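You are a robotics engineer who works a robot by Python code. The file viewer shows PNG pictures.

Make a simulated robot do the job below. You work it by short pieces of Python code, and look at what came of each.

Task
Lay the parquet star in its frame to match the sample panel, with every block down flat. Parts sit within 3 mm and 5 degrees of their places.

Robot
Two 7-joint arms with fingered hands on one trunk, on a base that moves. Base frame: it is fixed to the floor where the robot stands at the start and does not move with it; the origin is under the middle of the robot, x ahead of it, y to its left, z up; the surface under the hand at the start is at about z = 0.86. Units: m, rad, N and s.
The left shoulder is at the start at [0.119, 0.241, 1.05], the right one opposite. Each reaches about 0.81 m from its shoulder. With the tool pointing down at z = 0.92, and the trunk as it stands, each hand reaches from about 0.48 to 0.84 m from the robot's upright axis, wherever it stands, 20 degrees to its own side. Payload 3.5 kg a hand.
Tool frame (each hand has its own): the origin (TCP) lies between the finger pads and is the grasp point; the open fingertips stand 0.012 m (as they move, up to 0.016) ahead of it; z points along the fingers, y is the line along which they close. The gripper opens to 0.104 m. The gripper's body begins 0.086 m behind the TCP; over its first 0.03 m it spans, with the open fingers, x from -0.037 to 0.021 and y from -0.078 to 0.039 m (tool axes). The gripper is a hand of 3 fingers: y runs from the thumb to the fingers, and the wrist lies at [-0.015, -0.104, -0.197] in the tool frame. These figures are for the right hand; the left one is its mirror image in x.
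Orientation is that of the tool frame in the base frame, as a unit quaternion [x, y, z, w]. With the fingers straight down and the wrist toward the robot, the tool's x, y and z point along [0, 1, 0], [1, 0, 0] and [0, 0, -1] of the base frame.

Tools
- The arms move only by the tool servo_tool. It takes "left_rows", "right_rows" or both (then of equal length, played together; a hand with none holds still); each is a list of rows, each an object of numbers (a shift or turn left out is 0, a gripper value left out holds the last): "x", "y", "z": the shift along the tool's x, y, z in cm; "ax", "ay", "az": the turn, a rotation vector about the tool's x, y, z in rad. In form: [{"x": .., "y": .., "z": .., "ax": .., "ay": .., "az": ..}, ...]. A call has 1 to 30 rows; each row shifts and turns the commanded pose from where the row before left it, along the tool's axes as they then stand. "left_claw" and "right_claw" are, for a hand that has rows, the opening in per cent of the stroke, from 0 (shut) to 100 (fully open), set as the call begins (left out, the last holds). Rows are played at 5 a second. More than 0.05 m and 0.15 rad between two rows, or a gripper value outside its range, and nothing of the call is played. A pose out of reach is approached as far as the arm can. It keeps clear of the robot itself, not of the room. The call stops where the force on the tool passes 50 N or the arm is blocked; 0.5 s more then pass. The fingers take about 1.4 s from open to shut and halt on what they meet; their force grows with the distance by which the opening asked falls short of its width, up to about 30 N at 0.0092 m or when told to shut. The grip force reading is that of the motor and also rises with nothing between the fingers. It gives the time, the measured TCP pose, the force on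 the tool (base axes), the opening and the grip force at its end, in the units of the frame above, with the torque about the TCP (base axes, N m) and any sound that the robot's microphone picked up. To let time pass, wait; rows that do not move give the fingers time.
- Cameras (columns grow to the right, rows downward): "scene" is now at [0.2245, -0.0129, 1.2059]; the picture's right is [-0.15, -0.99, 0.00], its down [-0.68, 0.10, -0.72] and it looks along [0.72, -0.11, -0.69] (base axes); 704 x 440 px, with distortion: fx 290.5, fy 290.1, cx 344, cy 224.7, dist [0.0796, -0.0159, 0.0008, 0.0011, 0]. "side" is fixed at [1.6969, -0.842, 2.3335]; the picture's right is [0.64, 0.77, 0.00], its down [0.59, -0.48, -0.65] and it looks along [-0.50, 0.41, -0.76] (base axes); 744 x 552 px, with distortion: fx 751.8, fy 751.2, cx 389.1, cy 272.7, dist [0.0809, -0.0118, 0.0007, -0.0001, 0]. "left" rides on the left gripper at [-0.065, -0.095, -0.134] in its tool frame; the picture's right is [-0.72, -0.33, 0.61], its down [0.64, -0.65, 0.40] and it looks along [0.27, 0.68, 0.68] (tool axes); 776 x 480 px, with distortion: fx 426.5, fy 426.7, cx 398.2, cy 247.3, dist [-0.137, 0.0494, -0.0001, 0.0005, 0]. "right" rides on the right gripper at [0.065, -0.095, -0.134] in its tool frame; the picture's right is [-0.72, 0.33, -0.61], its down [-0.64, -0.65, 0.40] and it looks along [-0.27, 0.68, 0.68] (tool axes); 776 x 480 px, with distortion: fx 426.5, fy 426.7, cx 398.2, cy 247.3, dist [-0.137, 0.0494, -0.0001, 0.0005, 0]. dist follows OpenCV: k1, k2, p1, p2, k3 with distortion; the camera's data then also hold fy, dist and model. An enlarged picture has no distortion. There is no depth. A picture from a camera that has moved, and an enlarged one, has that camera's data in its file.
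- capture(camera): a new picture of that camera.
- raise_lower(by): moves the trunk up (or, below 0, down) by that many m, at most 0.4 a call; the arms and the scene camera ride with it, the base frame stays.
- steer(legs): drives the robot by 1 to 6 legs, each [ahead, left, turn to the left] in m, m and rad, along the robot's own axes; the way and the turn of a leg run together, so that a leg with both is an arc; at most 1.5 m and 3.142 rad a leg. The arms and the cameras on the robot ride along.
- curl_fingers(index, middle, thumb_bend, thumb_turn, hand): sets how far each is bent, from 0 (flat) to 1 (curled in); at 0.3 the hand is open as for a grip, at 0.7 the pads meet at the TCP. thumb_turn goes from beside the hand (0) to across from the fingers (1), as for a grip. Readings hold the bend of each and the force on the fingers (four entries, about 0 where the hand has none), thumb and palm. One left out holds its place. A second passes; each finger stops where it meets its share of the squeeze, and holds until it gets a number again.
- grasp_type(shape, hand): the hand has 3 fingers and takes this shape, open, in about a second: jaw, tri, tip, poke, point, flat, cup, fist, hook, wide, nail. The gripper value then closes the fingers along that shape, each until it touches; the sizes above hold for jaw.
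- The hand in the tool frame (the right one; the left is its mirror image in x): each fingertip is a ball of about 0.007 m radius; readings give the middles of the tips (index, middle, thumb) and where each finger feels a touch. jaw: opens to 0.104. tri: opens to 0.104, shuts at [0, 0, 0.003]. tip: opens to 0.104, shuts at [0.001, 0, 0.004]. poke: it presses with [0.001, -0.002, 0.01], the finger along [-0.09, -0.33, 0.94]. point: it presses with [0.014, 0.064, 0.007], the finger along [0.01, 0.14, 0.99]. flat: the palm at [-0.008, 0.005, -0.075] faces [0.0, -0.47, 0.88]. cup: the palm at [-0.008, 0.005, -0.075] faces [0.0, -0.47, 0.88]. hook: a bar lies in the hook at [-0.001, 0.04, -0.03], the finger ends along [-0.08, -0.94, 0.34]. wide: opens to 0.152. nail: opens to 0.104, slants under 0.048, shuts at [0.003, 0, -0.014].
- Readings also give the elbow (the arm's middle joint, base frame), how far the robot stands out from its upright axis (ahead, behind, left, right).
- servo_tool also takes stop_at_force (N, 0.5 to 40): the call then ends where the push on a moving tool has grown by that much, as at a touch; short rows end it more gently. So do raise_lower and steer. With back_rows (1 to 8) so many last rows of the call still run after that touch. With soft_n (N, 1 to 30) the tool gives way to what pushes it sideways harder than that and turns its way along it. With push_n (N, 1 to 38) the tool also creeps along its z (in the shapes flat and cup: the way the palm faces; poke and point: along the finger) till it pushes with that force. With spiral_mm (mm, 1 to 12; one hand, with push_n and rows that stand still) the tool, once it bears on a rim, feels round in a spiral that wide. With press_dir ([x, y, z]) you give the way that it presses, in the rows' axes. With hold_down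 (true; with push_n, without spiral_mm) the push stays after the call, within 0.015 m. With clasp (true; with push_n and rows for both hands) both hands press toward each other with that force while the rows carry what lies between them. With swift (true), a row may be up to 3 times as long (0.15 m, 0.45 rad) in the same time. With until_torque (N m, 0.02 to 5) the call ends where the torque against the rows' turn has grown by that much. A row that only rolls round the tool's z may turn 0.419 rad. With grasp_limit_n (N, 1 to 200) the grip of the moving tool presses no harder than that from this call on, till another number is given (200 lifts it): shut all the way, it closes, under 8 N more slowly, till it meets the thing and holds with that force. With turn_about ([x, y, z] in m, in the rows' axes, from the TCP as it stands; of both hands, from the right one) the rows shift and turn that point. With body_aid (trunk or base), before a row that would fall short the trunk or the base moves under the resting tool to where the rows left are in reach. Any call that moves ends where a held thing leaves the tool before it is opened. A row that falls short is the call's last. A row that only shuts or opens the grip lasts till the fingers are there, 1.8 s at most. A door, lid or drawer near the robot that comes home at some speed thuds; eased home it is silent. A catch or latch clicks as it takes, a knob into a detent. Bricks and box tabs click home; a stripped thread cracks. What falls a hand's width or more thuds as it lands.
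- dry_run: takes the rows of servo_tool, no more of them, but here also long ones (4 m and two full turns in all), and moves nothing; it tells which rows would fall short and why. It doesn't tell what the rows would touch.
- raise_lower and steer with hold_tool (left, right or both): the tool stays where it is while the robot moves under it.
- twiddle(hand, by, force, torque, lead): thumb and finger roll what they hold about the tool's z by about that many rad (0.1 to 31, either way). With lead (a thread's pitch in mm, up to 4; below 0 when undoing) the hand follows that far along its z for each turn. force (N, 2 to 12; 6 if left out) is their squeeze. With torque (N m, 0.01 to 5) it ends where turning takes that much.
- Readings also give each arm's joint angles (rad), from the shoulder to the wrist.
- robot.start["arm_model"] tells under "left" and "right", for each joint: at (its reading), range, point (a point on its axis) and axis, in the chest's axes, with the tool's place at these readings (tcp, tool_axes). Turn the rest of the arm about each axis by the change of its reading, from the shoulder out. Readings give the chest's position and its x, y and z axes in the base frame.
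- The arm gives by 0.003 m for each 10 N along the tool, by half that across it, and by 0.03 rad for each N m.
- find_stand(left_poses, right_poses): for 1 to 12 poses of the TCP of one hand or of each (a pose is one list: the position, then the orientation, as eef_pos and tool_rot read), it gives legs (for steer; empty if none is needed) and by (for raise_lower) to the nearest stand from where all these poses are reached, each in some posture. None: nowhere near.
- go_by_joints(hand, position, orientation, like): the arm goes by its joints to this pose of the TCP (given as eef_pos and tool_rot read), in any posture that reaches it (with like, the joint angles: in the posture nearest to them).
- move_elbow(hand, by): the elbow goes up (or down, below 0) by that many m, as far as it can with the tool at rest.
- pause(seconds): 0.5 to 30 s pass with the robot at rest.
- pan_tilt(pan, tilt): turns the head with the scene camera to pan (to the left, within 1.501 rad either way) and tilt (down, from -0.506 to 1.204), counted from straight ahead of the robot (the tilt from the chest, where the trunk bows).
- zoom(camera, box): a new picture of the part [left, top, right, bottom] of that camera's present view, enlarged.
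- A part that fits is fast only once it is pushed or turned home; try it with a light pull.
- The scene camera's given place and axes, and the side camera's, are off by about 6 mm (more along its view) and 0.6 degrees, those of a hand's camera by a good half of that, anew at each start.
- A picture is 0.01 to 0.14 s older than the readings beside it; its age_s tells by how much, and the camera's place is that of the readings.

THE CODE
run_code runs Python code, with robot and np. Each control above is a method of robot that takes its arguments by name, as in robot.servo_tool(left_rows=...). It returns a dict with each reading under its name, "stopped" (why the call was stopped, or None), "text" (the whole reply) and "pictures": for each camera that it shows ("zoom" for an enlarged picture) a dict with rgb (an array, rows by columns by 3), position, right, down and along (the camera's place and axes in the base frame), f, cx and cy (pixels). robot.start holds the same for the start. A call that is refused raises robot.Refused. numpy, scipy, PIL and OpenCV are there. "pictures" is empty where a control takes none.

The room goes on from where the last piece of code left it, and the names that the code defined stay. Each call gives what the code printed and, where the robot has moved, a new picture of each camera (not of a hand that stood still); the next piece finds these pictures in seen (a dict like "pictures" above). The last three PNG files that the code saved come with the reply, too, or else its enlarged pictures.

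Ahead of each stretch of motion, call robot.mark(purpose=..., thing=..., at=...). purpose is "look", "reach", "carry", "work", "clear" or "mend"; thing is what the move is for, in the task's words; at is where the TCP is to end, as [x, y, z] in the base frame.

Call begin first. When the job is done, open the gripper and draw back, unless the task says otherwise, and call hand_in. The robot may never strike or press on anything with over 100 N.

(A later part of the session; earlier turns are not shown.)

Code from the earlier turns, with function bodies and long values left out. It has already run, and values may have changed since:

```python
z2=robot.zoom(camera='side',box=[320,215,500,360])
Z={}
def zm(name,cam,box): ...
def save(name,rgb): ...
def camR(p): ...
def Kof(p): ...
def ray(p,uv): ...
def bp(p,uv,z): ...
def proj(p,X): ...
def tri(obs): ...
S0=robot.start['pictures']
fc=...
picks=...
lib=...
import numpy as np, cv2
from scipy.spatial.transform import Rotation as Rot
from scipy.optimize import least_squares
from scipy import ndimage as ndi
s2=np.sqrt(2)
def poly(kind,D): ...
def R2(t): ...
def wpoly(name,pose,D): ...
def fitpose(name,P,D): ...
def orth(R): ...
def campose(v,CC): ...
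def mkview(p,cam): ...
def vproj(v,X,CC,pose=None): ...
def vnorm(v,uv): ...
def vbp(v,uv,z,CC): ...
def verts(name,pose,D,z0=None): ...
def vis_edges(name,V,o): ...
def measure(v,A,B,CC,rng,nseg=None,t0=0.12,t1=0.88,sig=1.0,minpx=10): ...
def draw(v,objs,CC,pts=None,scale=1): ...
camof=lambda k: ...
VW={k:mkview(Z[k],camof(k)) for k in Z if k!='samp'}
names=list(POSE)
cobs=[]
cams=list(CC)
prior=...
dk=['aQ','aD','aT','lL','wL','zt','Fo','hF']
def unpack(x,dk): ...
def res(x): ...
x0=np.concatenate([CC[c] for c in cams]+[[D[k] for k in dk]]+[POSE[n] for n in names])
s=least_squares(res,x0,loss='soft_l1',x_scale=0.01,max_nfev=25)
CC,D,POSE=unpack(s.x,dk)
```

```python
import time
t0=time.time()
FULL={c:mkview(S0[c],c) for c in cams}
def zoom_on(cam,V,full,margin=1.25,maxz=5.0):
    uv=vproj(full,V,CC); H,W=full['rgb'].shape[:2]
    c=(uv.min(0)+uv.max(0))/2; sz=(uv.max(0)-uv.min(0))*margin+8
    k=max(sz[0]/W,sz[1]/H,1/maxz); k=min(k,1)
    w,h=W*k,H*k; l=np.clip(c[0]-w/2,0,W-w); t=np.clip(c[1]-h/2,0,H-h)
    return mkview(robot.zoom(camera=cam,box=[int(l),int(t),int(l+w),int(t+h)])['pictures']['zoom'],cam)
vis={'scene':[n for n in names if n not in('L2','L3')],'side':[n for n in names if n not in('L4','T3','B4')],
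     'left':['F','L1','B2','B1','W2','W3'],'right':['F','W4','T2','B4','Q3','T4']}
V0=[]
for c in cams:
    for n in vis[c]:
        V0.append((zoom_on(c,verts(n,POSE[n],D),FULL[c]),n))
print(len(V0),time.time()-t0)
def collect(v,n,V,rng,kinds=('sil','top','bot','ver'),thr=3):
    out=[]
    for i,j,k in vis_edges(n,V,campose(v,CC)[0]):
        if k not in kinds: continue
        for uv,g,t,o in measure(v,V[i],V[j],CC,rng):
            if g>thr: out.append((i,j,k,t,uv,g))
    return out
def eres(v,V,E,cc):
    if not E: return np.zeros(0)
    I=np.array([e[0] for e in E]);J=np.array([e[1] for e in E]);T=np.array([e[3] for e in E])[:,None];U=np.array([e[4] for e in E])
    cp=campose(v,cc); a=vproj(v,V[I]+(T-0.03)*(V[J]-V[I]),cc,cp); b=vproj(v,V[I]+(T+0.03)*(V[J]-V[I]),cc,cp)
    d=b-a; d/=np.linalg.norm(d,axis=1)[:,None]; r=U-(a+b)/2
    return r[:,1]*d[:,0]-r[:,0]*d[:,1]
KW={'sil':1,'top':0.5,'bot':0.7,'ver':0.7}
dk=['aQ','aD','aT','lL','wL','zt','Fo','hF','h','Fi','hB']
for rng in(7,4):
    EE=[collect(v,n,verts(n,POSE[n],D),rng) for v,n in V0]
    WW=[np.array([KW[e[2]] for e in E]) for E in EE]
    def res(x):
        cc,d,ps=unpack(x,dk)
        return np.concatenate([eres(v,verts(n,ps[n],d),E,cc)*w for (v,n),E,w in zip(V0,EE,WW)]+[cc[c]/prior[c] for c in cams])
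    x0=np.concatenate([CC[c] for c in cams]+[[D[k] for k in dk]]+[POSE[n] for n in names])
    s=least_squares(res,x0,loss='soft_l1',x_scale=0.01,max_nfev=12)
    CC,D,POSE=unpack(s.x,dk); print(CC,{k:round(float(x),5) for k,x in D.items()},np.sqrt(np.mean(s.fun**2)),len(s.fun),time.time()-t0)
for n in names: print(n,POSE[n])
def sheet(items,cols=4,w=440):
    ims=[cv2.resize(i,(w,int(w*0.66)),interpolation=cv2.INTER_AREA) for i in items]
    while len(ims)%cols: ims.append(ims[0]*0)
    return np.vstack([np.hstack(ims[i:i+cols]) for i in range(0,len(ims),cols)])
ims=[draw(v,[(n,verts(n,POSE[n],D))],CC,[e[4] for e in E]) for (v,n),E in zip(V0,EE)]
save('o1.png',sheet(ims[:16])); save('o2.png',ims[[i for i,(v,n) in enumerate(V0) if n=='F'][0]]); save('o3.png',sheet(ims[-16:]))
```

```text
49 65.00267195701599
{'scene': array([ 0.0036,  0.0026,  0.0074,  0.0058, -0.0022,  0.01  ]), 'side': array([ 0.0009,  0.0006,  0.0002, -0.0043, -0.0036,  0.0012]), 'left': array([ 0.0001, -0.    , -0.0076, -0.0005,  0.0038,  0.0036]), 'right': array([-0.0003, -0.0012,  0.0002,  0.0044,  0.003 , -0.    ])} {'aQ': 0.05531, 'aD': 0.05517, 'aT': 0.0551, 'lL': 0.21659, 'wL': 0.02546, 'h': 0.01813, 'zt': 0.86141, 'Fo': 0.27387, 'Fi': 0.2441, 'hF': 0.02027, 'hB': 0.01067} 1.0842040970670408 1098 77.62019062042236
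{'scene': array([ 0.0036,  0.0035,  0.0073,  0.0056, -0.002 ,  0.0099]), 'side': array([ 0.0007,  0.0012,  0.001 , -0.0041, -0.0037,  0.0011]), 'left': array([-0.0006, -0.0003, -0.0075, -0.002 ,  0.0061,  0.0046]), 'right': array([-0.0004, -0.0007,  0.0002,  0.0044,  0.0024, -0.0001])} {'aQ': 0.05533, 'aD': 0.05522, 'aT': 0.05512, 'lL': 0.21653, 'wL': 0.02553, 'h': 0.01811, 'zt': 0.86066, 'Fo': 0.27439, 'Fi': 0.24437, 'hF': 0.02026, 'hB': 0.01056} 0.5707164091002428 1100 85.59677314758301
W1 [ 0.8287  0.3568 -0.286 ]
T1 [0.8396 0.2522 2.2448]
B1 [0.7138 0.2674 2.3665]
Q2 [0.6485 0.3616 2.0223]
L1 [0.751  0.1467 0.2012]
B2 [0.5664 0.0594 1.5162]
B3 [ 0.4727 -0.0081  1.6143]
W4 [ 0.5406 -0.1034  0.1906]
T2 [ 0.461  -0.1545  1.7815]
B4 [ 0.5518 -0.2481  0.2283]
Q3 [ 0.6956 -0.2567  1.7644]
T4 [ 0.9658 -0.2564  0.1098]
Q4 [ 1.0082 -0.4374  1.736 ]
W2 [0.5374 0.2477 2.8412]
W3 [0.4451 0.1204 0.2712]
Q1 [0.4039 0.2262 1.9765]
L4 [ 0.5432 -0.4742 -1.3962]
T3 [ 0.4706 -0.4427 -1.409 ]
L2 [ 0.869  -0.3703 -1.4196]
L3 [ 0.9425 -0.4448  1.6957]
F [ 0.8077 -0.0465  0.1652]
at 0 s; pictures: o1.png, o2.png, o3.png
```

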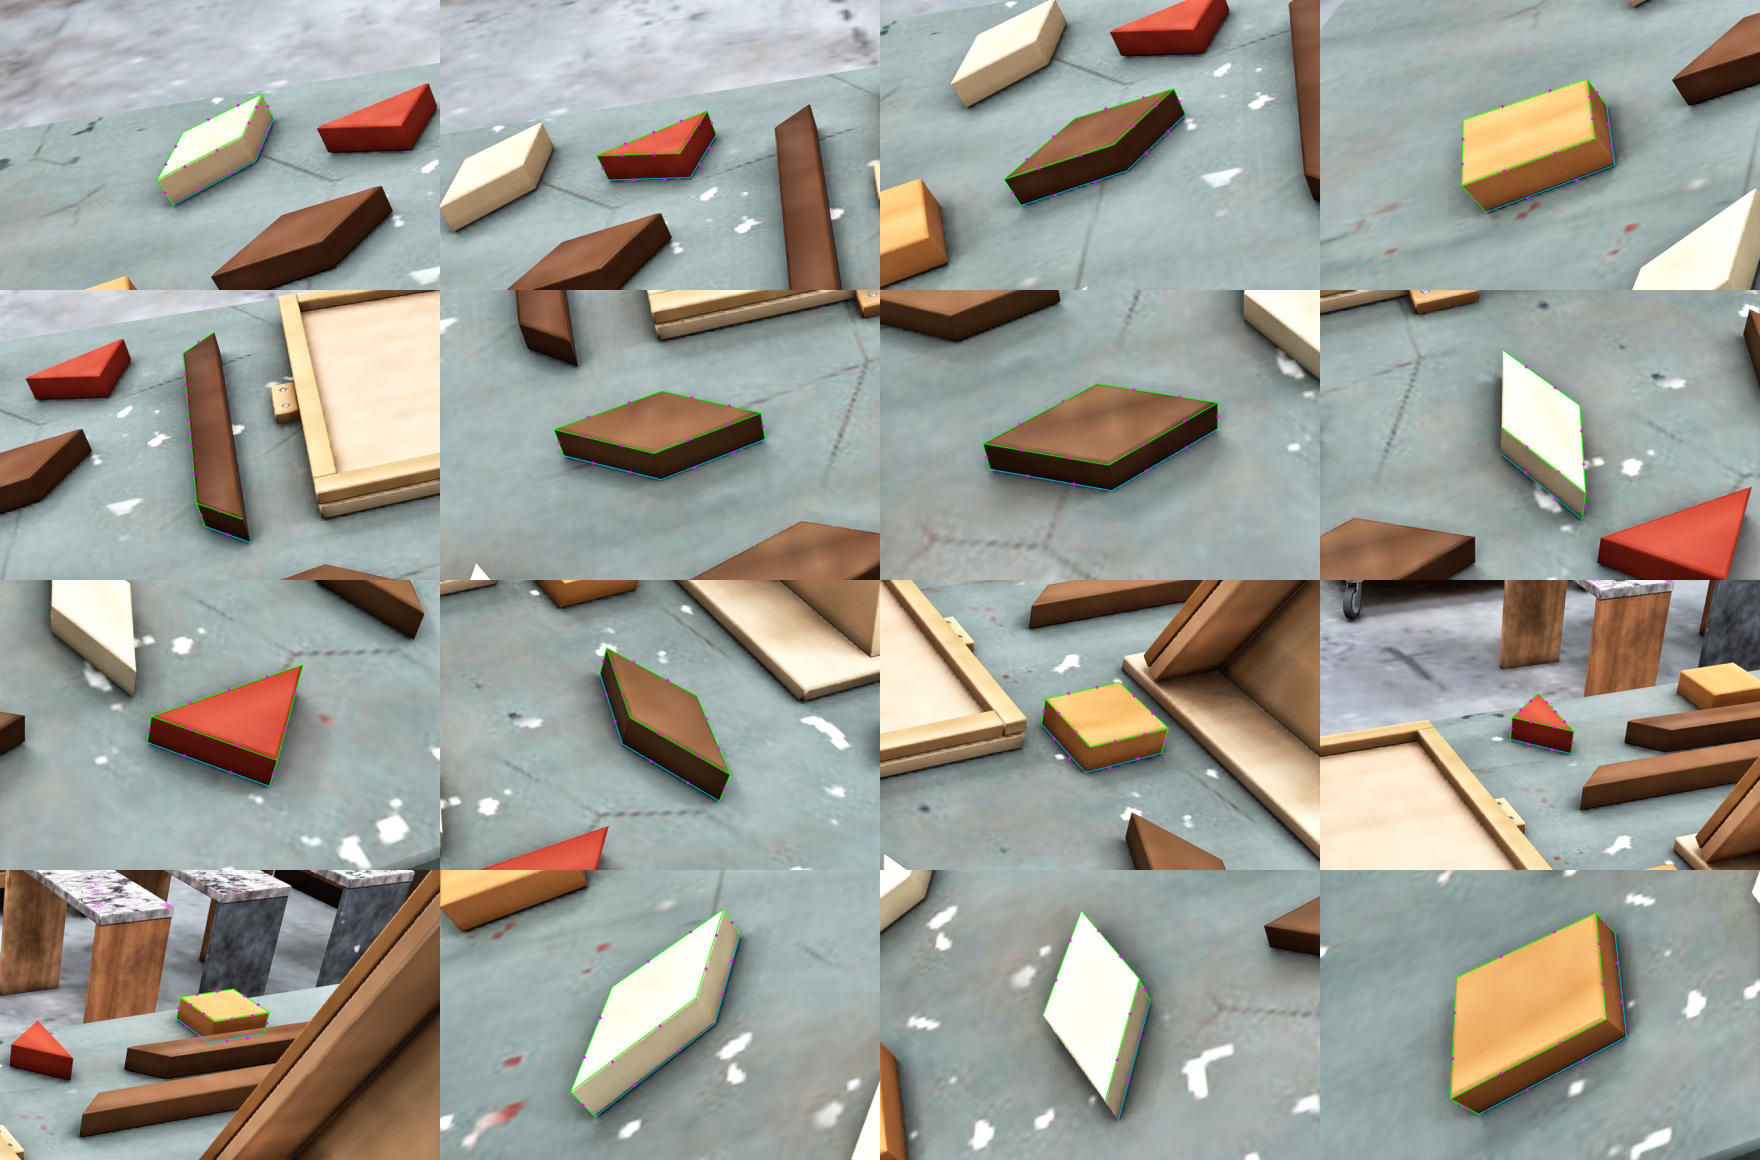

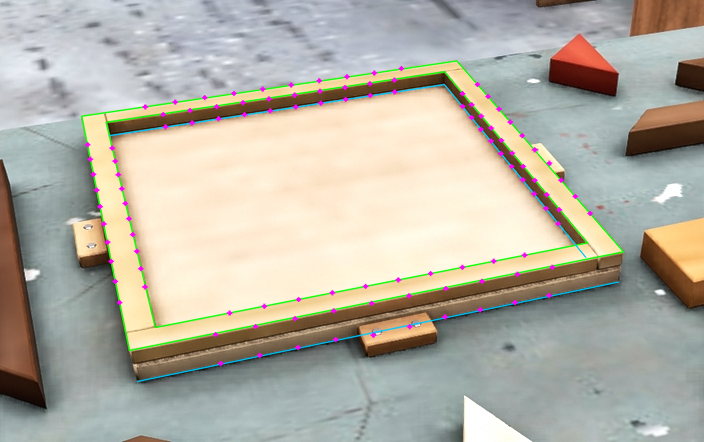

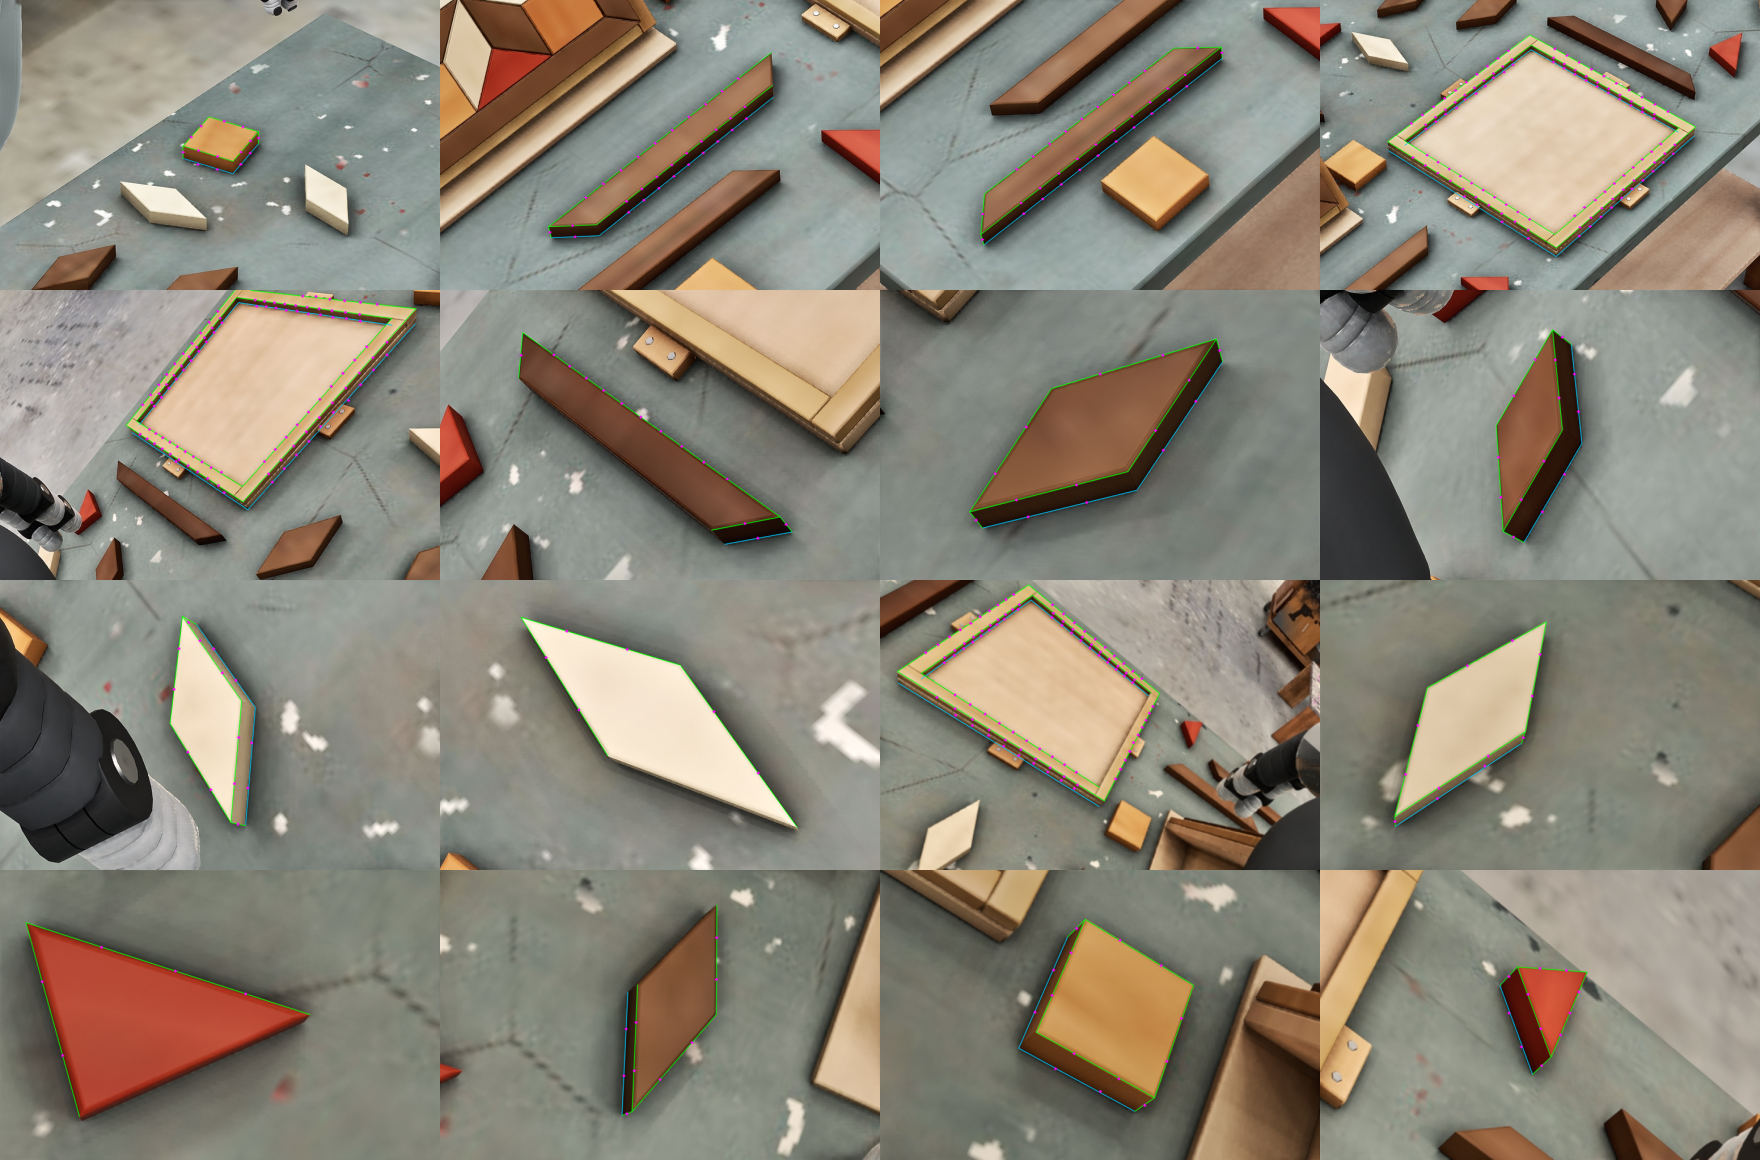

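```python
p=zm('s_rob','side',[110,0,450,290])
p=zm('s_samp2','side',[140,215,340,415])
def toolR(yaw,tilt=0.0,roll=0.0):
    # tool y (thumb->fingers) points along yaw, z down
    y=np.array([np.cos(yaw),np.sin(yaw),0]); z=np.array([0,0,-1.]); x=np.cross(y,z)
    return np.c_[x,y,z]@Rot.from_rotvec([tilt,roll,0]).as_matrix()
def pose7(p,R): return [float(a) for a in list(p)+list(Rot.from_matrix(R).as_quat())]
for nm,h,P,yaw in [('far strip','right',[0.915,-0.028,0.892],0.165),('far strip','left',[0.915,-0.028,0.892],0.165),('Q4','right',[1.008,-0.437,0.882],0.165),('Q1','left',[0.404,0.226,0.882],0.4),('W1','left',[0.83,0.357,0.882],0.9)]:
    r=robot.find_stand(**{h+'_poses':[pose7(P,toolR(yaw))]}); print(nm,h,r['text'])
```

```text
far strip right legs: [[0.075, 0.0, 0.0], [0.0, 0.0, 1.047]]
by: 0.0
far strip left legs: [[0.15, -0.15, 0.0], [0.0, 0.0, -0.524]]
by: 0.0
Q4 right legs: [[0.225, -0.525, 0.0], [0.0, 0.0, 1.047]]
by: 0.1
Q1 left legs: []
by: 0.1
W1 left legs: [[0.075, 0.075, 0.0], [0.0, 0.0, -0.524]]
by: 0.0
at 0 s; pictures: scene, side, 065_zoom.png, 066_zoom.png
```

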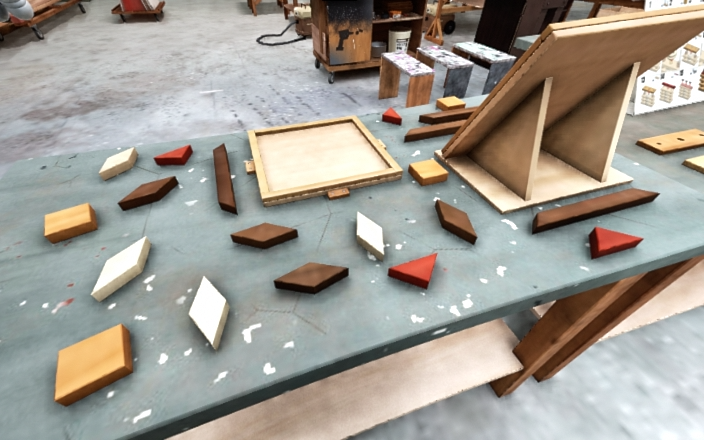

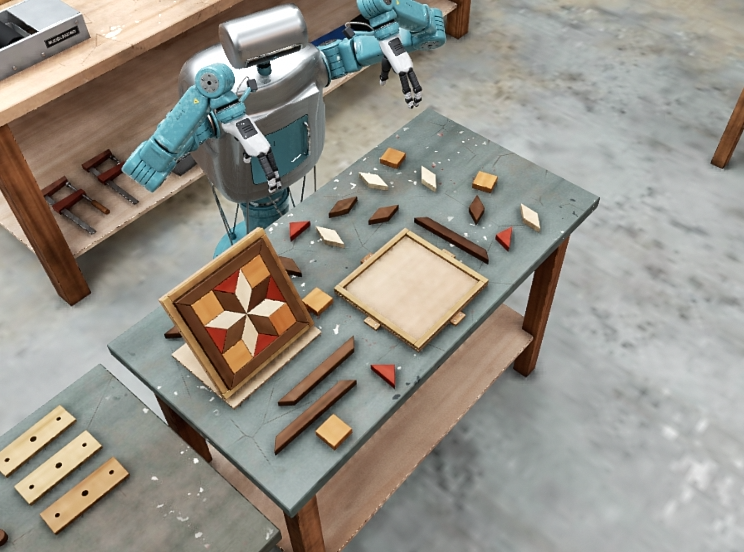

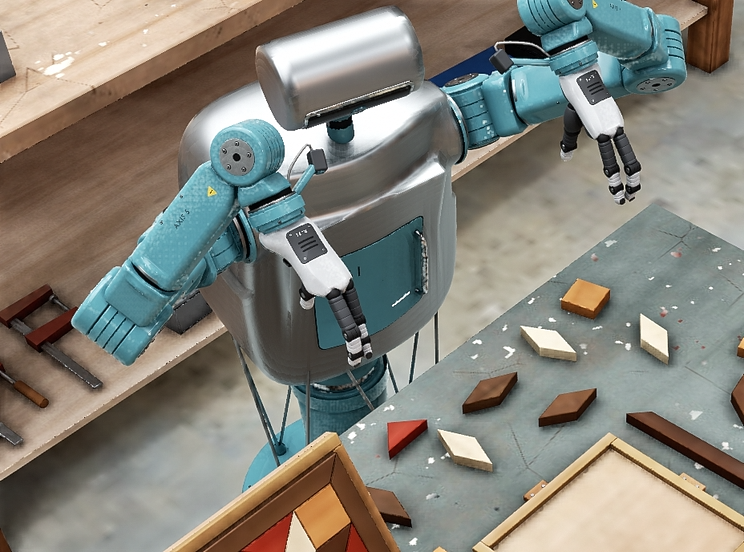

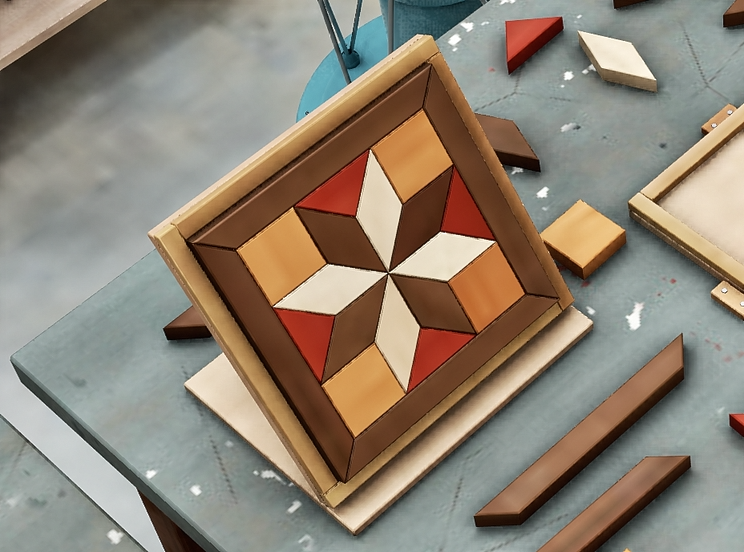

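```python
v=mkview(Z['s_samp2'],'side'); o,Rc=campose(v,CC)
obj=np.array([[-1,1,0],[1,1,0],[1,-1,0],[-1,-1,0],[0,0,0]])*0.0956
img=np.array([(237,248),(423,108),(527,293),(353,437),(388,272)],float)
ok,rv,tv=cv2.solvePnP(obj,vnorm(v,img),np.eye(3),None,flags=cv2.SOLVEPNP_IPPE)
Rs=Rc.T@cv2.Rodrigues(rv)[0]; ts=o+Rc.T@tv.ravel(); print(Rs,ts)
TH=POSE['F'][2]; UV=lambda P: np.c_[np.atleast_2d(P)[:,:2]@R2(TH),np.atleast_2d(P)[:,2:]]
box=np.array([[sx*.137,sy*.137,z] for sx in(-1,1) for sy in(-1,1) for z in(0,-0.028)])@Rs.T+ts
print(UV(box))
print('base',UV(vbp(v,[(185,385),(355,528),(592,318)],0.868,CC)),UV(vbp(VW['c_nr'],[(40,183),(512,62)],0.868,CC)))
print('table',UV(vbp(FULL['side'],[(429,107),(599,196),(290,512),(108,345)],0.8607,CC)))
for n in names: print(n,UV(POSE[n][:2])[0],np.round(np.degrees(POSE[n][2]-TH),1))
# shelf: far edge in side camera, near edge in scene camera
for z in(0.15,0.2,0.25,0.3): print(z,UV(vbp(FULL['side'],[(531,335),(330,550)],z,CC))[:,:2].ravel(),UV(vbp(FULL['scene'],[(530,366),(390,437)],z,CC))[:,:2].ravel())
print('legs',UV(vbp(FULL['side'],[(526,376)],0,CC)),UV(vbp(FULL['scene'],[(503,397),(541,381)],0,CC)))
print('bench behind',UV(vbp(FULL['side'],[(72,304),(458,36)],0,CC)),'other table',UV(vbp(FULL['side'],[(103,365),(280,530)],0.86,CC)))
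```

```text
[[-0.1533 -0.4939  0.8559]
 [ 0.9882 -0.08    0.1308]
 [ 0.0039  0.8658  0.5004]] [ 0.7116 -0.4475  0.9976]
[[ 0.6954 -0.6957  0.8784]
 [ 0.6711 -0.6954  0.8644]
 [ 0.5583 -0.6951  1.1156]
 [ 0.534  -0.6948  1.1016]
 [ 0.6985 -0.4218  0.8795]
 [ 0.6742 -0.4214  0.8655]
 [ 0.5614 -0.4211  1.1167]
 [ 0.5371 -0.4208  1.1027]]
base [[ 0.5001 -0.6989  0.868 ]
 [ 0.7133 -0.6961  0.868 ]
 [ 0.711  -0.4227  0.868 ]] [[ 0.498  -0.4235  0.868 ]
 [ 0.4981 -0.6991  0.868 ]]
table [[ 0.3568  0.4206  0.8607]
 [ 0.9678  0.4193  0.8607]
 [ 0.976  -0.7789  0.8607]
 [ 0.3598 -0.7759  0.8607]]
W1 [0.8761 0.2157] -25.9
T1 [0.8697 0.1108] 119.2
B1 [0.7481 0.1464] 126.1
Q2 [0.6992 0.25  ] 106.4
L1 [0.7649 0.0212] 2.1
B2 [ 0.5684 -0.0345] 77.4
B3 [ 0.465  -0.0857] 83.0
W4 [ 0.5162 -0.1909] 1.5
T2 [ 0.4293 -0.2281] 92.6
B4 [ 0.5035 -0.3355] 3.6
Q3 [ 0.6439 -0.3675] 91.6
T4 [ 0.9105 -0.4117] -3.2
Q4 [ 0.9226 -0.5972] 90.0
W2 [0.5708 0.1559] 153.3
W3 [0.4588 0.0456] 6.1
Q1 [0.4356 0.1567] 103.8
L4 [ 0.4578 -0.557 ] -89.5
T3 [ 0.3914 -0.5141] -90.2
L2 [ 0.7963 -0.5081] -90.8
L3 [ 0.8565 -0.5937] 87.7
F [ 0.789  -0.1786] 0.0
0.15 [ 0.8826  0.3885  0.8732 -0.6212] [ 0.4204 -0.7674  0.384  -0.2384]
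0.2 [ 0.8976  0.3542  0.8883 -0.6324] [ 0.4109 -0.7334  0.3762 -0.2296]
0.25 [ 0.9126  0.3199  0.9035 -0.6435] [ 0.4014 -0.6994  0.3685 -0.2208]
0.3 [ 0.9275  0.2855  0.9187 -0.6547] [ 0.3919 -0.6653  0.3607 -0.2121]
legs [[0.9268 0.3279 0.    ]] [[ 0.3922 -0.6987  0.    ]
 [ 0.3957 -0.8666  0.    ]]
bench behind [[-0.5949 -0.5558  0.    ]
 [-0.6069  1.9007  0.    ]] other table [[ 0.3977 -0.8162  0.86  ]
 [ 0.9871 -0.8166  0.86  ]]
at 0 s; pictures: none, as the robot has not moved
```

```python
kin=r'''
AM=robot.start['arm_model']
def rodr(a,t):
    K=np.array([[0,-a[2],a[1]],[a[2],0,-a[0]],[-a[1],a[0],0]]); return np.eye(3)+np.sin(t)*K+(1-np.cos(t))*K@K
KM={}
for h in('left','right'):
    m=AM[h]; ax=np.array(m['axis'],float); ax/=np.linalg.norm(ax,axis=1)[:,None]
    KM[h]=dict(at=np.array(m['at']),rg=np.array(m['range']),pt=np.array(m['point'],float),ax=ax,tcp=np.array(m['tcp']),R=orth(np.array(m['tool_axes']).T))
def fk(h,q):
    m=KM[h]; R=np.eye(3); t=np.zeros(3); P=[];A=[]
    for i in range(7):
        P.append(R@m['pt'][i]+t); A.append(R@m['ax'][i])
        Ri=rodr(m['ax'][i],q[i]-m['at'][i]); t=t+R@(m['pt'][i]-Ri@m['pt'][i]); R=R@Ri
    return R@m['tcp']+t,R@m['R'],np.array(P),np.array(A)
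def chest(u,v,head,z=1.0556,bow=0.2816,fx=0.1003):
    xy=R2(TH)@np.array([u,v]); a=TH+head
    Rz=Rot.from_euler('z',a).as_matrix()
    return np.r_[xy,z]+Rz@np.array([fx,0,0]), Rz@Rot.from_euler('y',bow).as_matrix()
def chest_now(r): return np.array(r['chest position']),orth(np.array(r['chest axes']).T)
def ik(h,C,p,R,q0=None,it=60,mg=0.03):
    m=KM[h]; q=np.array(m['at'] if q0 is None else q0,float); pc=C[1].T@(np.array(p)-C[0]); Rc=C[1].T@R
    lo,hi=m['rg'][:,0]+mg,m['rg'][:,1]-mg; q=np.clip(q,lo,hi)
    for k in range(it):
        t,Rt,P,A=fk(h,q); e=np.r_[pc-t,0.3*cv2.Rodrigues(Rc@Rt.T)[0].ravel()]
        if np.linalg.norm(e)<2e-4: break
        J=np.vstack([np.cross(A,t-P).T,0.3*A.T]); act=np.ones(7)
        for _ in range(3):
            Ja=J*act; dq=Ja.T@np.linalg.solve(Ja@Ja.T+4e-4*np.eye(6),e)
            bad=((q<=lo+1e-9)&(dq<0))|((q>=hi-1e-9)&(dq>0))
            if not bad.any(): break
            act[bad]=0
        s=np.abs(dq).max(); dq*=min(1,0.3/max(s,1e-9)); q=np.clip(q+dq,lo,hi)
    return q,np.linalg.norm(e),P@C[1].T+C[0]
def XY(u,v): return R2(TH)@np.array([u,v])
'''
open('kin.py','w').write(kin); exec(kin)
C0=chest_now(robot.start)
for h in('left','right'):
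    t,R_,P,A=fk(h,robot.start[h+'_joint angles']); print(C0[0]+C0[1]@t,robot.start[h+'_eef_pos'],np.linalg.norm(P[3]-P[1]),np.linalg.norm(P[5]-P[3]))
def yawmap(h,C,P):
    out={}
    q00,e,_=ik(h,C,P,toolR(TH+(0.5 if h=='right' else -0.5)))
    for sg in(1,-1):
        q=q00
        for d in range(0,195,15):
            dd=sg*d+(30 if h=='right' else -30)
            q,e,PP=ik(h,C,P,toolR(TH+np.radians(dd)),q,it=30); out[dd]=e<1e-3
    ks=sorted(k for k in out if out[k]); return (ks[0],ks[-1],len(ks)) if ks else None
t0=time.time()
for (u,v_,hd) in[(0.10,-0.18,0),(0.10,-0.35,0),(0.10,0.0,0)]:
  for zz,bow,fx in[(1.0556,0.2816,0.1),(1.17,0,0)]:
    C=chest(u,v_,hd,zz,bow,fx); print('stand',u,v_,hd,zz)
    for nm,(a,b) in dict(cen=(0.789,-0.179),far=(0.898,-0.179),near=(0.68,-0.179),lf=(0.789,-0.07),rt=(0.789,-0.288),Q4=(0.923,-0.597),L3=(.857,-.594),W1=(.876,.216),Q1=(.436,.157),T2=(.43,-.228),T3=(.391,-.514)).items():
        P=np.r_[XY(a,b),0.89]; print('   ',nm,'L',yawmap('left',C,P),'R',yawmap('right',C,P))
print(time.time()-t0)
```

```text
[0.4753 0.1871 1.161 ] [0.4754, 0.1863, 1.1618] 0.30299983487298676 0.2799698753046882
[ 0.516  -0.2511  1.1699] [0.5166, -0.2523, 1.1711] 0.3029682976929856 0.27984086461850793
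stand 0.1 -0.18 0 1.0556
    cen L (-75, 45, 9) R (-45, 75, 9)
    far L None R None
    near L (-135, 90, 16) R (-90, 135, 16)
    lf L (-75, 75, 11) R (0, 45, 4)
    rt L (-45, 0, 4) R (-75, 75, 11)
    Q4 L None R None
    L3 L None R (-60, 15, 2)
    W1 L (45, 45, 1) R None
    Q1 L (-210, -60, 11) R None
    T2 L (-210, 45, 18) R (-75, 210, 13)
    T3 L None R (75, 210, 10)
stand 0.1 -0.18 0 1.17
    cen L None R None
    far L None R None
    near L (-75, 45, 9) R (-45, 75, 9)
    lf L (0, 0, 1) R None
    rt L None R (0, 0, 1)
    Q4 L None R None
    L3 L None R None
    W1 L None R None
    Q1 L (-210, 90, 20) R None
    T2 L (-210, 60, 19) R (-60, 210, 19)
    T3 L None R (-90, 210, 15)
stand 0.1 -0.35 0 1.0556
    cen L (-75, 90, 12) R None
    far L (-15, 15, 2) R None
    near L (-165, 135, 21) R (0, 90, 7)
    lf L (-75, 90, 12) R None
    rt L (-75, 60, 10) R (-15, 60, 6)
    Q4 L None R None
    L3 L None R (-60, 45, 8)
    W1 L None R None
    Q1 L (-180, 150, 22) R None
    T2 L (-210, 60, 9) R (0, 195, 14)
    T3 L (-165, -30, 10) R (135, 210, 6)
stand 0.1 -0.35 0 1.17
    cen L None R None
    far L None R None
    near L (-90, 90, 13) R None
    lf L (-15, -15, 1) R None
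    rt L None R None
    Q4 L None R None
    L3 L None R None
    W1 L None R None
    Q1 L (-165, 150, 22) R None
    T2 L (-210, 60, 18) R (-30, 165, 14)
    T3 L (-165, 0, 12) R (-45, 210, 12)
stand 0.1 0.0 0 1.0556
    cen L None R (-90, 75, 12)
    far L None R (15, 15, 1)
    near L (-90, -15, 6) R (-135, 165, 21)
    lf L (-60, 15, 6) R (-60, 75, 10)
    rt L None R (-90, 75, 12)
    Q4 L None R None
    L3 L None R None
    W1 L (-30, 45, 6) R None
    Q1 L (-210, -105, 8) R (15, 165, 11)
    T2 L (-135, -45, 7) R (90, 210, 9)
    T3 L None R (-150, 180, 19)
stand 0.1 0.0 0 1.17
    cen L None R None
    far L None R None
    near L None R (-90, 90, 13)
    lf L None R None
    rt L None R None
    Q4 L None R None
    L3 L None R None
    W1 L None R None
    Q1 L (-210, 60, 17) R (-15, 150, 12)
    T2 L (-120, -30, 7) R (-75, 210, 16)
    T3 L None R (-135, 180, 22)
57.39970898628235
at 0 s; pictures: none, as the robot has not moved
```

```python
def cur(r,h): return np.array(r[h+'_eef_pos']),Rot.from_quat(r[h+'_tool_rot']).as_matrix()
def row(p0,R0,p1,R1):
    d=R0.T@(np.array(p1)-p0)*100; a=Rot.from_matrix(R0.T@R1).as_rotvec()
    return dict(x=float(d[0]),y=float(d[1]),z=float(d[2]),ax=float(a[0]),ay=float(a[1]),az=float(a[2]))
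p0,R0=cur(robot.start,'right')
for x,z in[(0.78,0.89),(0.80,0.89),(0.83,0.89),(0.86,0.89),(0.89,0.89),(0.93,0.89),(0.97,0.89),(0.40,0.89),(0.33,0.89)]:
    r=robot.dry_run(right_rows=[row(p0,R0,[x,-0.24,z],toolR(0))]); print(x,z,r['text'],'\n')
```

```text
0.78 0.89 every row is in reach
right fingertips at the last pose, as now bent (base frame): [[0.838, -0.234, 0.886], [0.839, -0.251, 0.885], [0.721, -0.24, 0.887]] 

0.8 0.89 every row is in reach
right fingertips at the last pose, as now bent (base frame): [[0.858, -0.234, 0.886], [0.859, -0.251, 0.885], [0.741, -0.24, 0.887]] 

0.83 0.89 right hand would fall short: row 1 (row 1: the arm is stretched; short by 0.034 m and 0.0 rad; the last pose is in reach with the trunk moved by -0.1 m; with body_aid the robot looks for a place from which the rows are in reach)
right fingertips at the last pose, as now bent (base frame): [[0.888, -0.234, 0.886], [0.889, -0.251, 0.885], [0.771, -0.24, 0.887]] 

0.86 0.89 right hand would fall short: row 1 (row 1: the arm is stretched; short by 0.074 m and 0.0 rad; no clear posture reaches the last pose from here; it does with the base 0.1 m ahead and 0.0 to the left; with body_aid the robot looks for a place from which the rows are in reach)
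right fingertips at the last pose, as now bent (base frame): [[0.918, -0.234, 0.886], [0.919, -0.251, 0.885], [0.801, -0.24, 0.887]] 

0.89 0.89 right hand would fall short: row 1 (row 1: the arm is stretched; short by 0.115 m and 0.0 rad; no clear posture reaches the last pose from here; it does with the base 0.1 m ahead and 0.0 to the left and the trunk moved by -0.15; with body_aid the robot looks for a place from which the rows are in reach)
right fingertips at the last pose, as now bent (base frame): [[0.948, -0.234, 0.886], [0.949, -0.251, 0.885], [0.831, -0.24, 0.887]] 

0.93 0.89 right hand would fall short: row 1 (row 1: the arm is stretched; short by 0.166 m and 0.0 rad; no clear posture reaches the last pose from here; it does with the base 0.2 m ahead and 0.0 to the left; with body_aid the robot looks for a place from which the rows are in reach)
right fingertips at the last pose, as now bent (base frame): [[0.988, -0.234, 0.886], [0.989, -0.251, 0.885], [0.871, -0.24, 0.887]] 

0.97 0.89 right hand would fall short: row 1 (row 1: the arm is stretched; short by 0.214 m and 0.0 rad; no clear posture reaches the last pose from here; it does with the base 0.2 m ahead and 0.0 to the left and the trunk moved by -0.15; with body_aid the robot looks for a place from which the rows are in reach)
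right fingertips at the last pose, as now bent (base frame): [[1.028, -0.234, 0.886], [1.029, -0.251, 0.885], [0.911, -0.24, 0.887]] 

0.4 0.89 right hand would fall short: row 1 (row 1: joint 4 at its end (1 is at the shoulder); short by 0.082 m and 0.0 rad; the last pose is in reach with the trunk moved by 0.15 m; with body_aid the robot looks for a place from which the rows are in reach)
right fingertips at the last pose, as now bent (base frame): [[0.458, -0.234, 0.886], [0.459, -0.251, 0.885], [0.341, -0.239, 0.887]] 

0.33 0.89 right hand would fall short: row 1 (row 1: joint 4 at its end (1 is at the shoulder); short by 0.137 m and 0.0 rad; the last pose is in reach with the trunk moved by 0.2 m; with body_aid the robot looks for a place from which the rows are in reach)
right fingertips at the last pose, as now bent (base frame): [[0.388, -0.233, 0.886], [0.389, -0.25, 0.885], [0.271, -0.239, 0.887]]
at 0 s; pictures: scene, side
```

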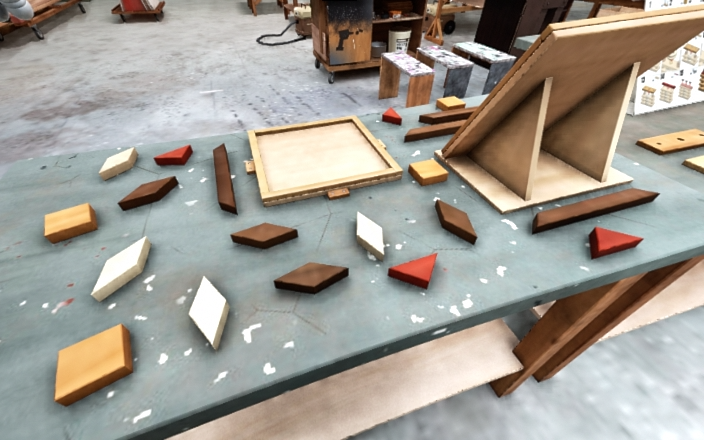

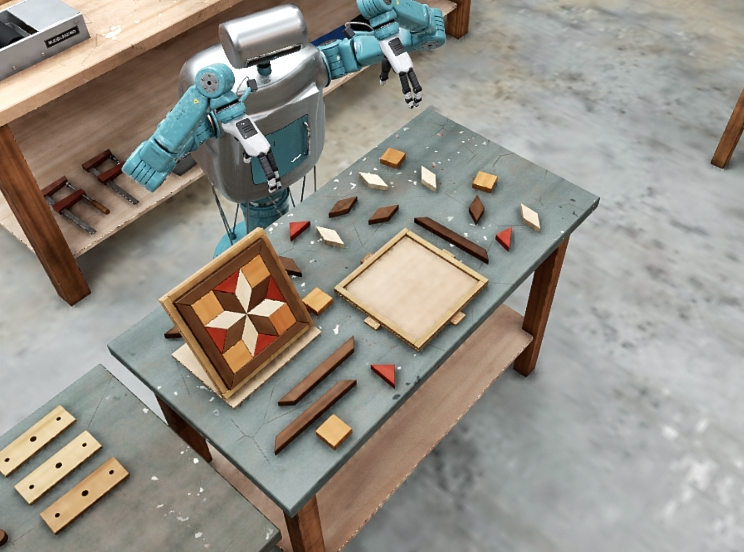

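```python
import shutil,os,sys
print(shutil.which('gcc'),shutil.which('cc'),os.cpu_count(),sys.version)
try:
    import numba; print(numba.__version__)
except Exception as e: print(e)
try:
    import matplotlib; print(matplotlib.__version__)
except Exception as e: print(e)
for h in('left','right'):
    t,R_,P,A=fk(h,np.zeros(7)); print(h,'zero pose',t,'\n',R_,'\n',P,'\n',A)
    print('in tool frame: j6',R_.T@(P[5]-t),'j7',R_.T@(P[6]-t),'axis7',R_.T@A[6])
```

```text
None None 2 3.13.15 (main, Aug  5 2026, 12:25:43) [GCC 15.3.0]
No module named 'numba'
No module named 'matplotlib'
left zero pose [-0.0154  0.2253 -0.8005] 
 [[ 0.      0.7986 -0.6018]
 [ 1.     -0.0001 -0.0001]
 [-0.0002 -0.6018 -0.7986]] 
 [[ 0.02    0.1735  0.    ]
 [ 0.02    0.2405  0.    ]
 [ 0.02    0.2405 -0.0905]
 [ 0.0487  0.2405 -0.3016]
 [ 0.0199  0.2405 -0.3908]
 [ 0.02    0.2405 -0.5801]
 [ 0.02    0.2405 -0.6351]] 
 [[ 0.     -1.      0.    ]
 [ 1.      0.     -0.0001]
 [ 0.      0.0001  1.    ]
 [-0.     -1.      0.0001]
 [ 0.      0.0001  1.    ]
 [-0.     -1.      0.0002]
 [-0.      0.0001  1.    ]]
in tool frame: j6 [ 0.0151 -0.1044 -0.1973] j7 [ 0.0151 -0.0713 -0.1533] axis7 [-0.     -0.6018 -0.7986]
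right zero pose [-0.0151 -0.2255 -0.8003] 
 [[-0.0001  0.7987 -0.6017]
 [ 1.      0.0001 -0.0001]
 [-0.     -0.6017 -0.7987]] 
 [[ 0.02   -0.1735  0.    ]
 [ 0.02   -0.2405  0.    ]
 [ 0.02   -0.2405 -0.0905]
 [ 0.0488 -0.2405 -0.3016]
 [ 0.0201 -0.2405 -0.3906]
 [ 0.0202 -0.2406 -0.58  ]
 [ 0.0202 -0.2405 -0.635 ]] 
 [[ 0.     -1.      0.    ]
 [-1.      0.     -0.    ]
 [ 0.0001 -0.0001 -1.    ]
 [ 0.     -1.      0.    ]
 [ 0.0001  0.     -1.    ]
 [ 0.0001 -1.     -0.    ]
 [ 0.0002  0.     -1.    ]]
in tool frame: j6 [-0.0151 -0.1045 -0.1972] j7 [-0.015  -0.0713 -0.1533] axis7 [0.0001 0.6019 0.7986]
at 0 s; pictures: none, as the robot has not moved
```

```python
kin2=r'''
A_=np.array([0.0287,0,-0.3016]); B_=np.array([-0.0287,0,-0.2785])
PSI=np.radians(np.arange(-100,181,5.0))
def aik(h,C,p,R,psi=PSI):
    """all swivel postures; psi=0 elbow up, 90 deg elbow outward. returns q, margin, elbow, wrist, dist"""
    s=1 if h=='left' else -1; m=KM[h]
    W=np.array(p)+R@np.array([s*0.0151,-0.1044,-0.1973]); S=C[0]+C[1]@np.array([0.02,s*0.2405,0])
    w=W-S; d=np.linalg.norm(w); la,lb=np.linalg.norm(A_),np.linalg.norm(B_)
    if d>la+lb-1e-4 or d<0.1: return None
    q4=np.arccos((d*d-la*la-lb*lb)/(2*la*lb))+np.arctan2(0.0287,0.3016)+np.arctan2(0.0287,0.2785)
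    Re=rodr([0,-1,0],q4); w0=(A_+Re@B_)/d; e0=A_-(A_@w0)*w0; rad=np.linalg.norm(e0); e0/=rad
    n=w/d; up=np.array([0,0,1.])-n[2]*n; up/=np.linalg.norm(up); out=s*np.cross(up,n)
    e=np.cos(psi)[:,None]*up+np.sin(psi)[:,None]*out
    T=np.stack([np.broadcast_to(n,e.shape),e,np.cross(n,e)],2); Rs=C[1].T@T@np.c_[w0,e0,np.cross(w0,e0)].T
    # Rs=Ry(-q1)Rx(s q2)Rz(s q3)
    q2=s*np.arcsin(np.clip(-Rs[:,1,2],-1,1)); q1=-np.arctan2(Rs[:,0,2],Rs[:,2,2]); q3=s*np.arctan2(Rs[:,1,0],Rs[:,1,1])
    R0=np.array([[0,0.7986,-0.6018],[1,0,0],[0,-0.6018,-0.7986]])
    Rw=np.transpose(Rs@Re,(0,2,1))@(C[1].T@R@R0.T)   # Rz(s q5)Ry(-q6)Rz(s q7), q6<0
    q6=-np.arccos(np.clip(Rw[:,2,2],-1,1)); q5=s*np.arctan2(Rw[:,1,2],Rw[:,0,2]); q7=s*np.arctan2(Rw[:,2,1],-Rw[:,2,0])
    q=np.c_[q1,q2,q3,np.full(len(psi),q4),q5,q6,q7]
    mg=np.minimum(q-m['rg'][:,0],m['rg'][:,1]-q).min(1)
    return q,mg,S+(A_@w0)*n+rad*e,W,d,S
def toUV(P): P=np.atleast_2d(P); return np.c_[P[:,:2]@R2(TH),P[:,2]]
def samp_dist(P):
    """distance of points to the sample panel slab (and its fins)"""
    U=toUV(P); c=np.array([0.6168,0.9905]); t=np.array([-0.5,0.866]); nn=np.array([0.866,0.5])
    d=U[:,[0,2]]-c; a=np.abs(d@t)-0.137; b=np.abs(d@nn)-0.014; e=np.abs(U[:,1]+0.5585)-0.137
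    d1=np.linalg.norm(np.maximum(np.c_[a,b,e],0),axis=1)
    d2=np.linalg.norm(np.maximum(np.c_[np.abs(U[:,0]-0.56)-0.04,np.abs(U[:,1]+0.5585)-0.095,U[:,2]-1.03],0),axis=1)
    return np.minimum(d1,d2)
def arm_clear(S,E,W):
    t=np.linspace(0,1,7)[None,:,None]; E=np.atleast_2d(E)
    P=np.concatenate([S+t*(E[:,None]-S),E[:,None]+t*(W-E[:,None])],1); n=P.shape[1]
    ds=samp_dist(P.reshape(-1,3)).reshape(-1,n).min(1)
    return np.minimum(ds,E[:,2]-0.89)-0.065
def hand_pts(h,p,R):
    s=1 if h=='left' else -1
    L=np.array([[0,0,-0.04,.045],[0,-0.01,-0.09,.055],[s*.01,-0.06,-0.14,.05],[s*.015,-0.104,-0.197,.06],[-s*0.065,-0.095,-0.134,.025]])
    return p+L[:,:3]@R.T,L[:,3]
def score(h,C,p,R,full=False):
    r=aik(h,C,p,R)
    if r is None: return (-1,None) if full else -1
    q,mg,E,W,d,S=r; cl=arm_clear(S,E,W)
    sc=np.minimum(np.minimum(mg,cl*5),(0.583-d)*8); i=sc.argmax()
    return (sc[i],dict(q=q[i],psi=np.degrees(PSI[i]),E=E[i],cl=cl[i],d=d,mg=mg[i],ok=np.degrees(PSI[sc>0]))) if full else sc[i]
def stand(u,v,hd,dz):
    bow=max(0,0.2816-1.0*dz); return chest(u,v,np.radians(hd),1.0556+dz,bow,0.36*np.sin(bow))
'''
open('kin2.py','w').write(kin2); exec(kin2)
for h in('left','right'):
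    p_,R_=cur(robot.start,h); q,mg,E,W,d,S=aik(h,C0,p_,R_); i=np.linalg.norm(E-robot.start[h+'_elbow'],axis=1).argmin(); print(np.degrees(PSI[i]),q[i],robot.start[h+'_joint angles'],E[i])
def rng_(h,C,P):
    return ''.join('#' if (s_:=score(h,C,P,toolR(TH+np.radians(d))))>0.15 else '+' if s_>0.02 else '.' for d in range(-180,180,15))
t0=time.time()
TG=dict(cen=(0.789,-0.179),far=(0.898,-0.179),near=(0.68,-0.179),lf=(0.789,-0.07),rt=(0.789,-0.288))
for n in names[:-1]: TG[n]=tuple(UV(POSE[n][:2])[0])
print(' '*8+'|-180 |-90  |0    |90   ')
for st in[(0.10,-0.1,-45,0.1),(0.10,-0.25,45,0.1),(0.10,-0.1,-60,0.2)]:
    C=stand(*st); print(st,toUV(C[0]+C[1]@[0.02,0.2405,0]),toUV(C[0]+C[1]@[0.02,-0.2405,0]))
    for nm,(a,b) in TG.items():
        P=np.r_[XY(a,b),0.885]; print('%-5s L '%nm+rng_('left',C,P),' R',rng_('right',C,P))
print(time.time()-t0)
```

```text
105.00000000000001 [ 2.3604  0.6942 -1.067   1.824   1.5708 -1.9982  1.104 ] [2.346, 0.691, -1.049, 1.827, 1.562, -2.011, 1.103] [0.329  0.4148 1.1827]
115.0 [ 2.3091  0.7867 -1.0391  1.6629  1.4658 -1.9749  0.8178] [2.269, 0.768, -0.981, 1.669, 1.435, -2.011, 0.82] [ 0.3196 -0.4359  1.1647]
        |-180 |-90  |0    |90   
(0.1, -0.1, -45, 0.1) [[0.3299 0.0102 1.152 ]] [[-0.0102 -0.3299  1.152 ]]
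cen   L ...#################+...  R ........................
far   L .......+########+.......  R ........................
near  L #################+.++###  R ........................
lf    L ++####################++  R ........................
rt    L ....+############+......  R ........................
W1    L .........+#########+....  R ........................
T1    L .......+############....  R ........................
B1    L ########################  R ........................
Q2    L ###++###################  R ........................
L1    L ########################  R ........................
B2    L ######++.........+######  R ........................
B3    L +++...............+++###  R ...............++.......
W4    L #####+..........+#######  R ...........++####+......
T2    L ###+..........+#########  R .........+###########+..
B4    L +#############+++.......  R .......+########+.......
Q3    L +###########+...........  R ........................
T4    L ........................  R ........................
Q4    L ........................  R ........................
W2    L ##########++.......+####  R ........................
W3    L ++++....................  R ........................
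Q1    L ++######++..............  R ........................
L4    L .......+####+...........  R ......+##########+......
T3    L ....+#######+...........  R ...+################+...
L2    L ........................  R ........................
L3    L ........................  R ........................
(0.1, -0.25, 45, 0.1) [[-0.0102 -0.0201  1.152 ]] [[ 0.3299 -0.3602  1.152 ]]
cen   L ........................  R ....+######++#########+.
far   L ........................  R ........+########+......
near  L ........................  R +###++.+##+++.++######++
lf    L ........................  R .......+############+...
rt    L ........................  R ++#####################+
W1    L ........................  R ........................
T1    L ........................  R ........................
B1    L ........................  R .............+###+......
Q2    L ........................  R ........................
L1    L ........................  R .........+##########....
B2    L ........#######+........  R ######+.++########+#####
B3    L ....+###########+.......  R #########+.+++.....++###
W4    L .......++++++...........  R ++#######+............++
T2    L .....++####++...........  R .+###+++................
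B4    L ........................  R ##++...................+
Q3    L ........................  R ######++++.........+####
T4    L ........................  R ......+########+........
Q4    L ........................  R ........+++++...........
W2    L ..........########......  R ..........+###########..
W3    L ...+###############+++..  R #######+++##############
Q1    L ....+##################+  R +..........+############
L4    L ........................  R .............+###+......
T3    L ........................  R ...............+++#++...
L2    L ........................  R ..+###############+.....
L3    L ........................  R .....+#########.........
(0.1, -0.1, -60, 0.2) [[ 0.3329 -0.0224  1.254 ]] [[-0.0836 -0.2629  1.254 ]]
cen   L ...+################....  R ........................
far   L ........########+.......  R ........................
near  L ########################  R ........................
lf    L ..++##################+.  R ........................
rt    L ....+############+......  R ........................
W1    L ..........+#######+.....  R ........................
T1    L ........+##########+....  R ........................
B1    L +++++###################  R ........................
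Q2    L #+...+##################  R ........................
L1    L #+######################  R ........................
B2    L #########+.....+++######  R ........................
B3    L ####++...........++#####  R ........................
W4    L ######++....++++########  R ........................
T2    L ####++......+###########  R ..........+#####++......
B4    L +#############+.........  R ..........+++++.........
Q3    L +###########+...........  R ........................
T4    L ........................  R ........................
Q4    L ........................  R ........................
W2    L #############+++++######  R ........................
W3    L #######++............++#  R ........................
Q1    L #########++++........+##  R ........................
L4    L .......+#####+..........  R .......+#####...........
T3    L ....+##########.........  R ....+###########........
L2    L ........................  R ........................
L3    L ........................  R ........................
2.8599231243133545
at 0 s; pictures: none, as the robot has not moved
```

```python
v=mkview(zm('s_rob2','side',[165,50,345,260]),'side')
def sym(v,a,b):
    f=lambda X: np.r_[vproj(v,X,CC)[0]-a,vproj(v,X*[1,-1,1],CC)[0]-b]
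    s=least_squares(f,np.array([0.15,0.1,0.9])); return s.x,np.round(s.fun,1)
vr=mkview(Z['s_rob'],'side')
print(sym(vr,(425,293),(321,349)))
im=np.ascontiguousarray(v['rgb']).copy()
for z,r_,col in[(0.86,0.2,(255,0,0)),(0.86,0.25,(255,255,0)),(0.75,0.2,(0,255,0)),(0.2,0.24,(255,0,255))]:
    a=np.linspace(0,2*np.pi,80); uv=vproj(v,np.c_[r_*np.cos(a),r_*np.sin(a),np.full(80,z)],CC)
    cv2.polylines(im,[np.round(uv).astype(np.int32)],True,col,1,cv2.LINE_AA)
for sx in(0.10,0.14):
  for sy in(-0.16,0.16):
    P=np.array([[sx,sy,z] for z in np.arange(-0.35,0.01,0.05)])@C0[1].T+C0[0]
    for u in vproj(v,P,CC): cv2.circle(im,tuple(np.round(u).astype(int)),2,(0,0,255) if sx<0.12 else (255,128,0),-1)
save('o1.png',cv2.resize(im,None,fx=1.6,fy=1.6))
```

```text
(array([0.1466, 0.101 , 0.7767]), array([ 0.5,  0.9, -0.4, -0.9]))
at 0 s; pictures: o1.png
```

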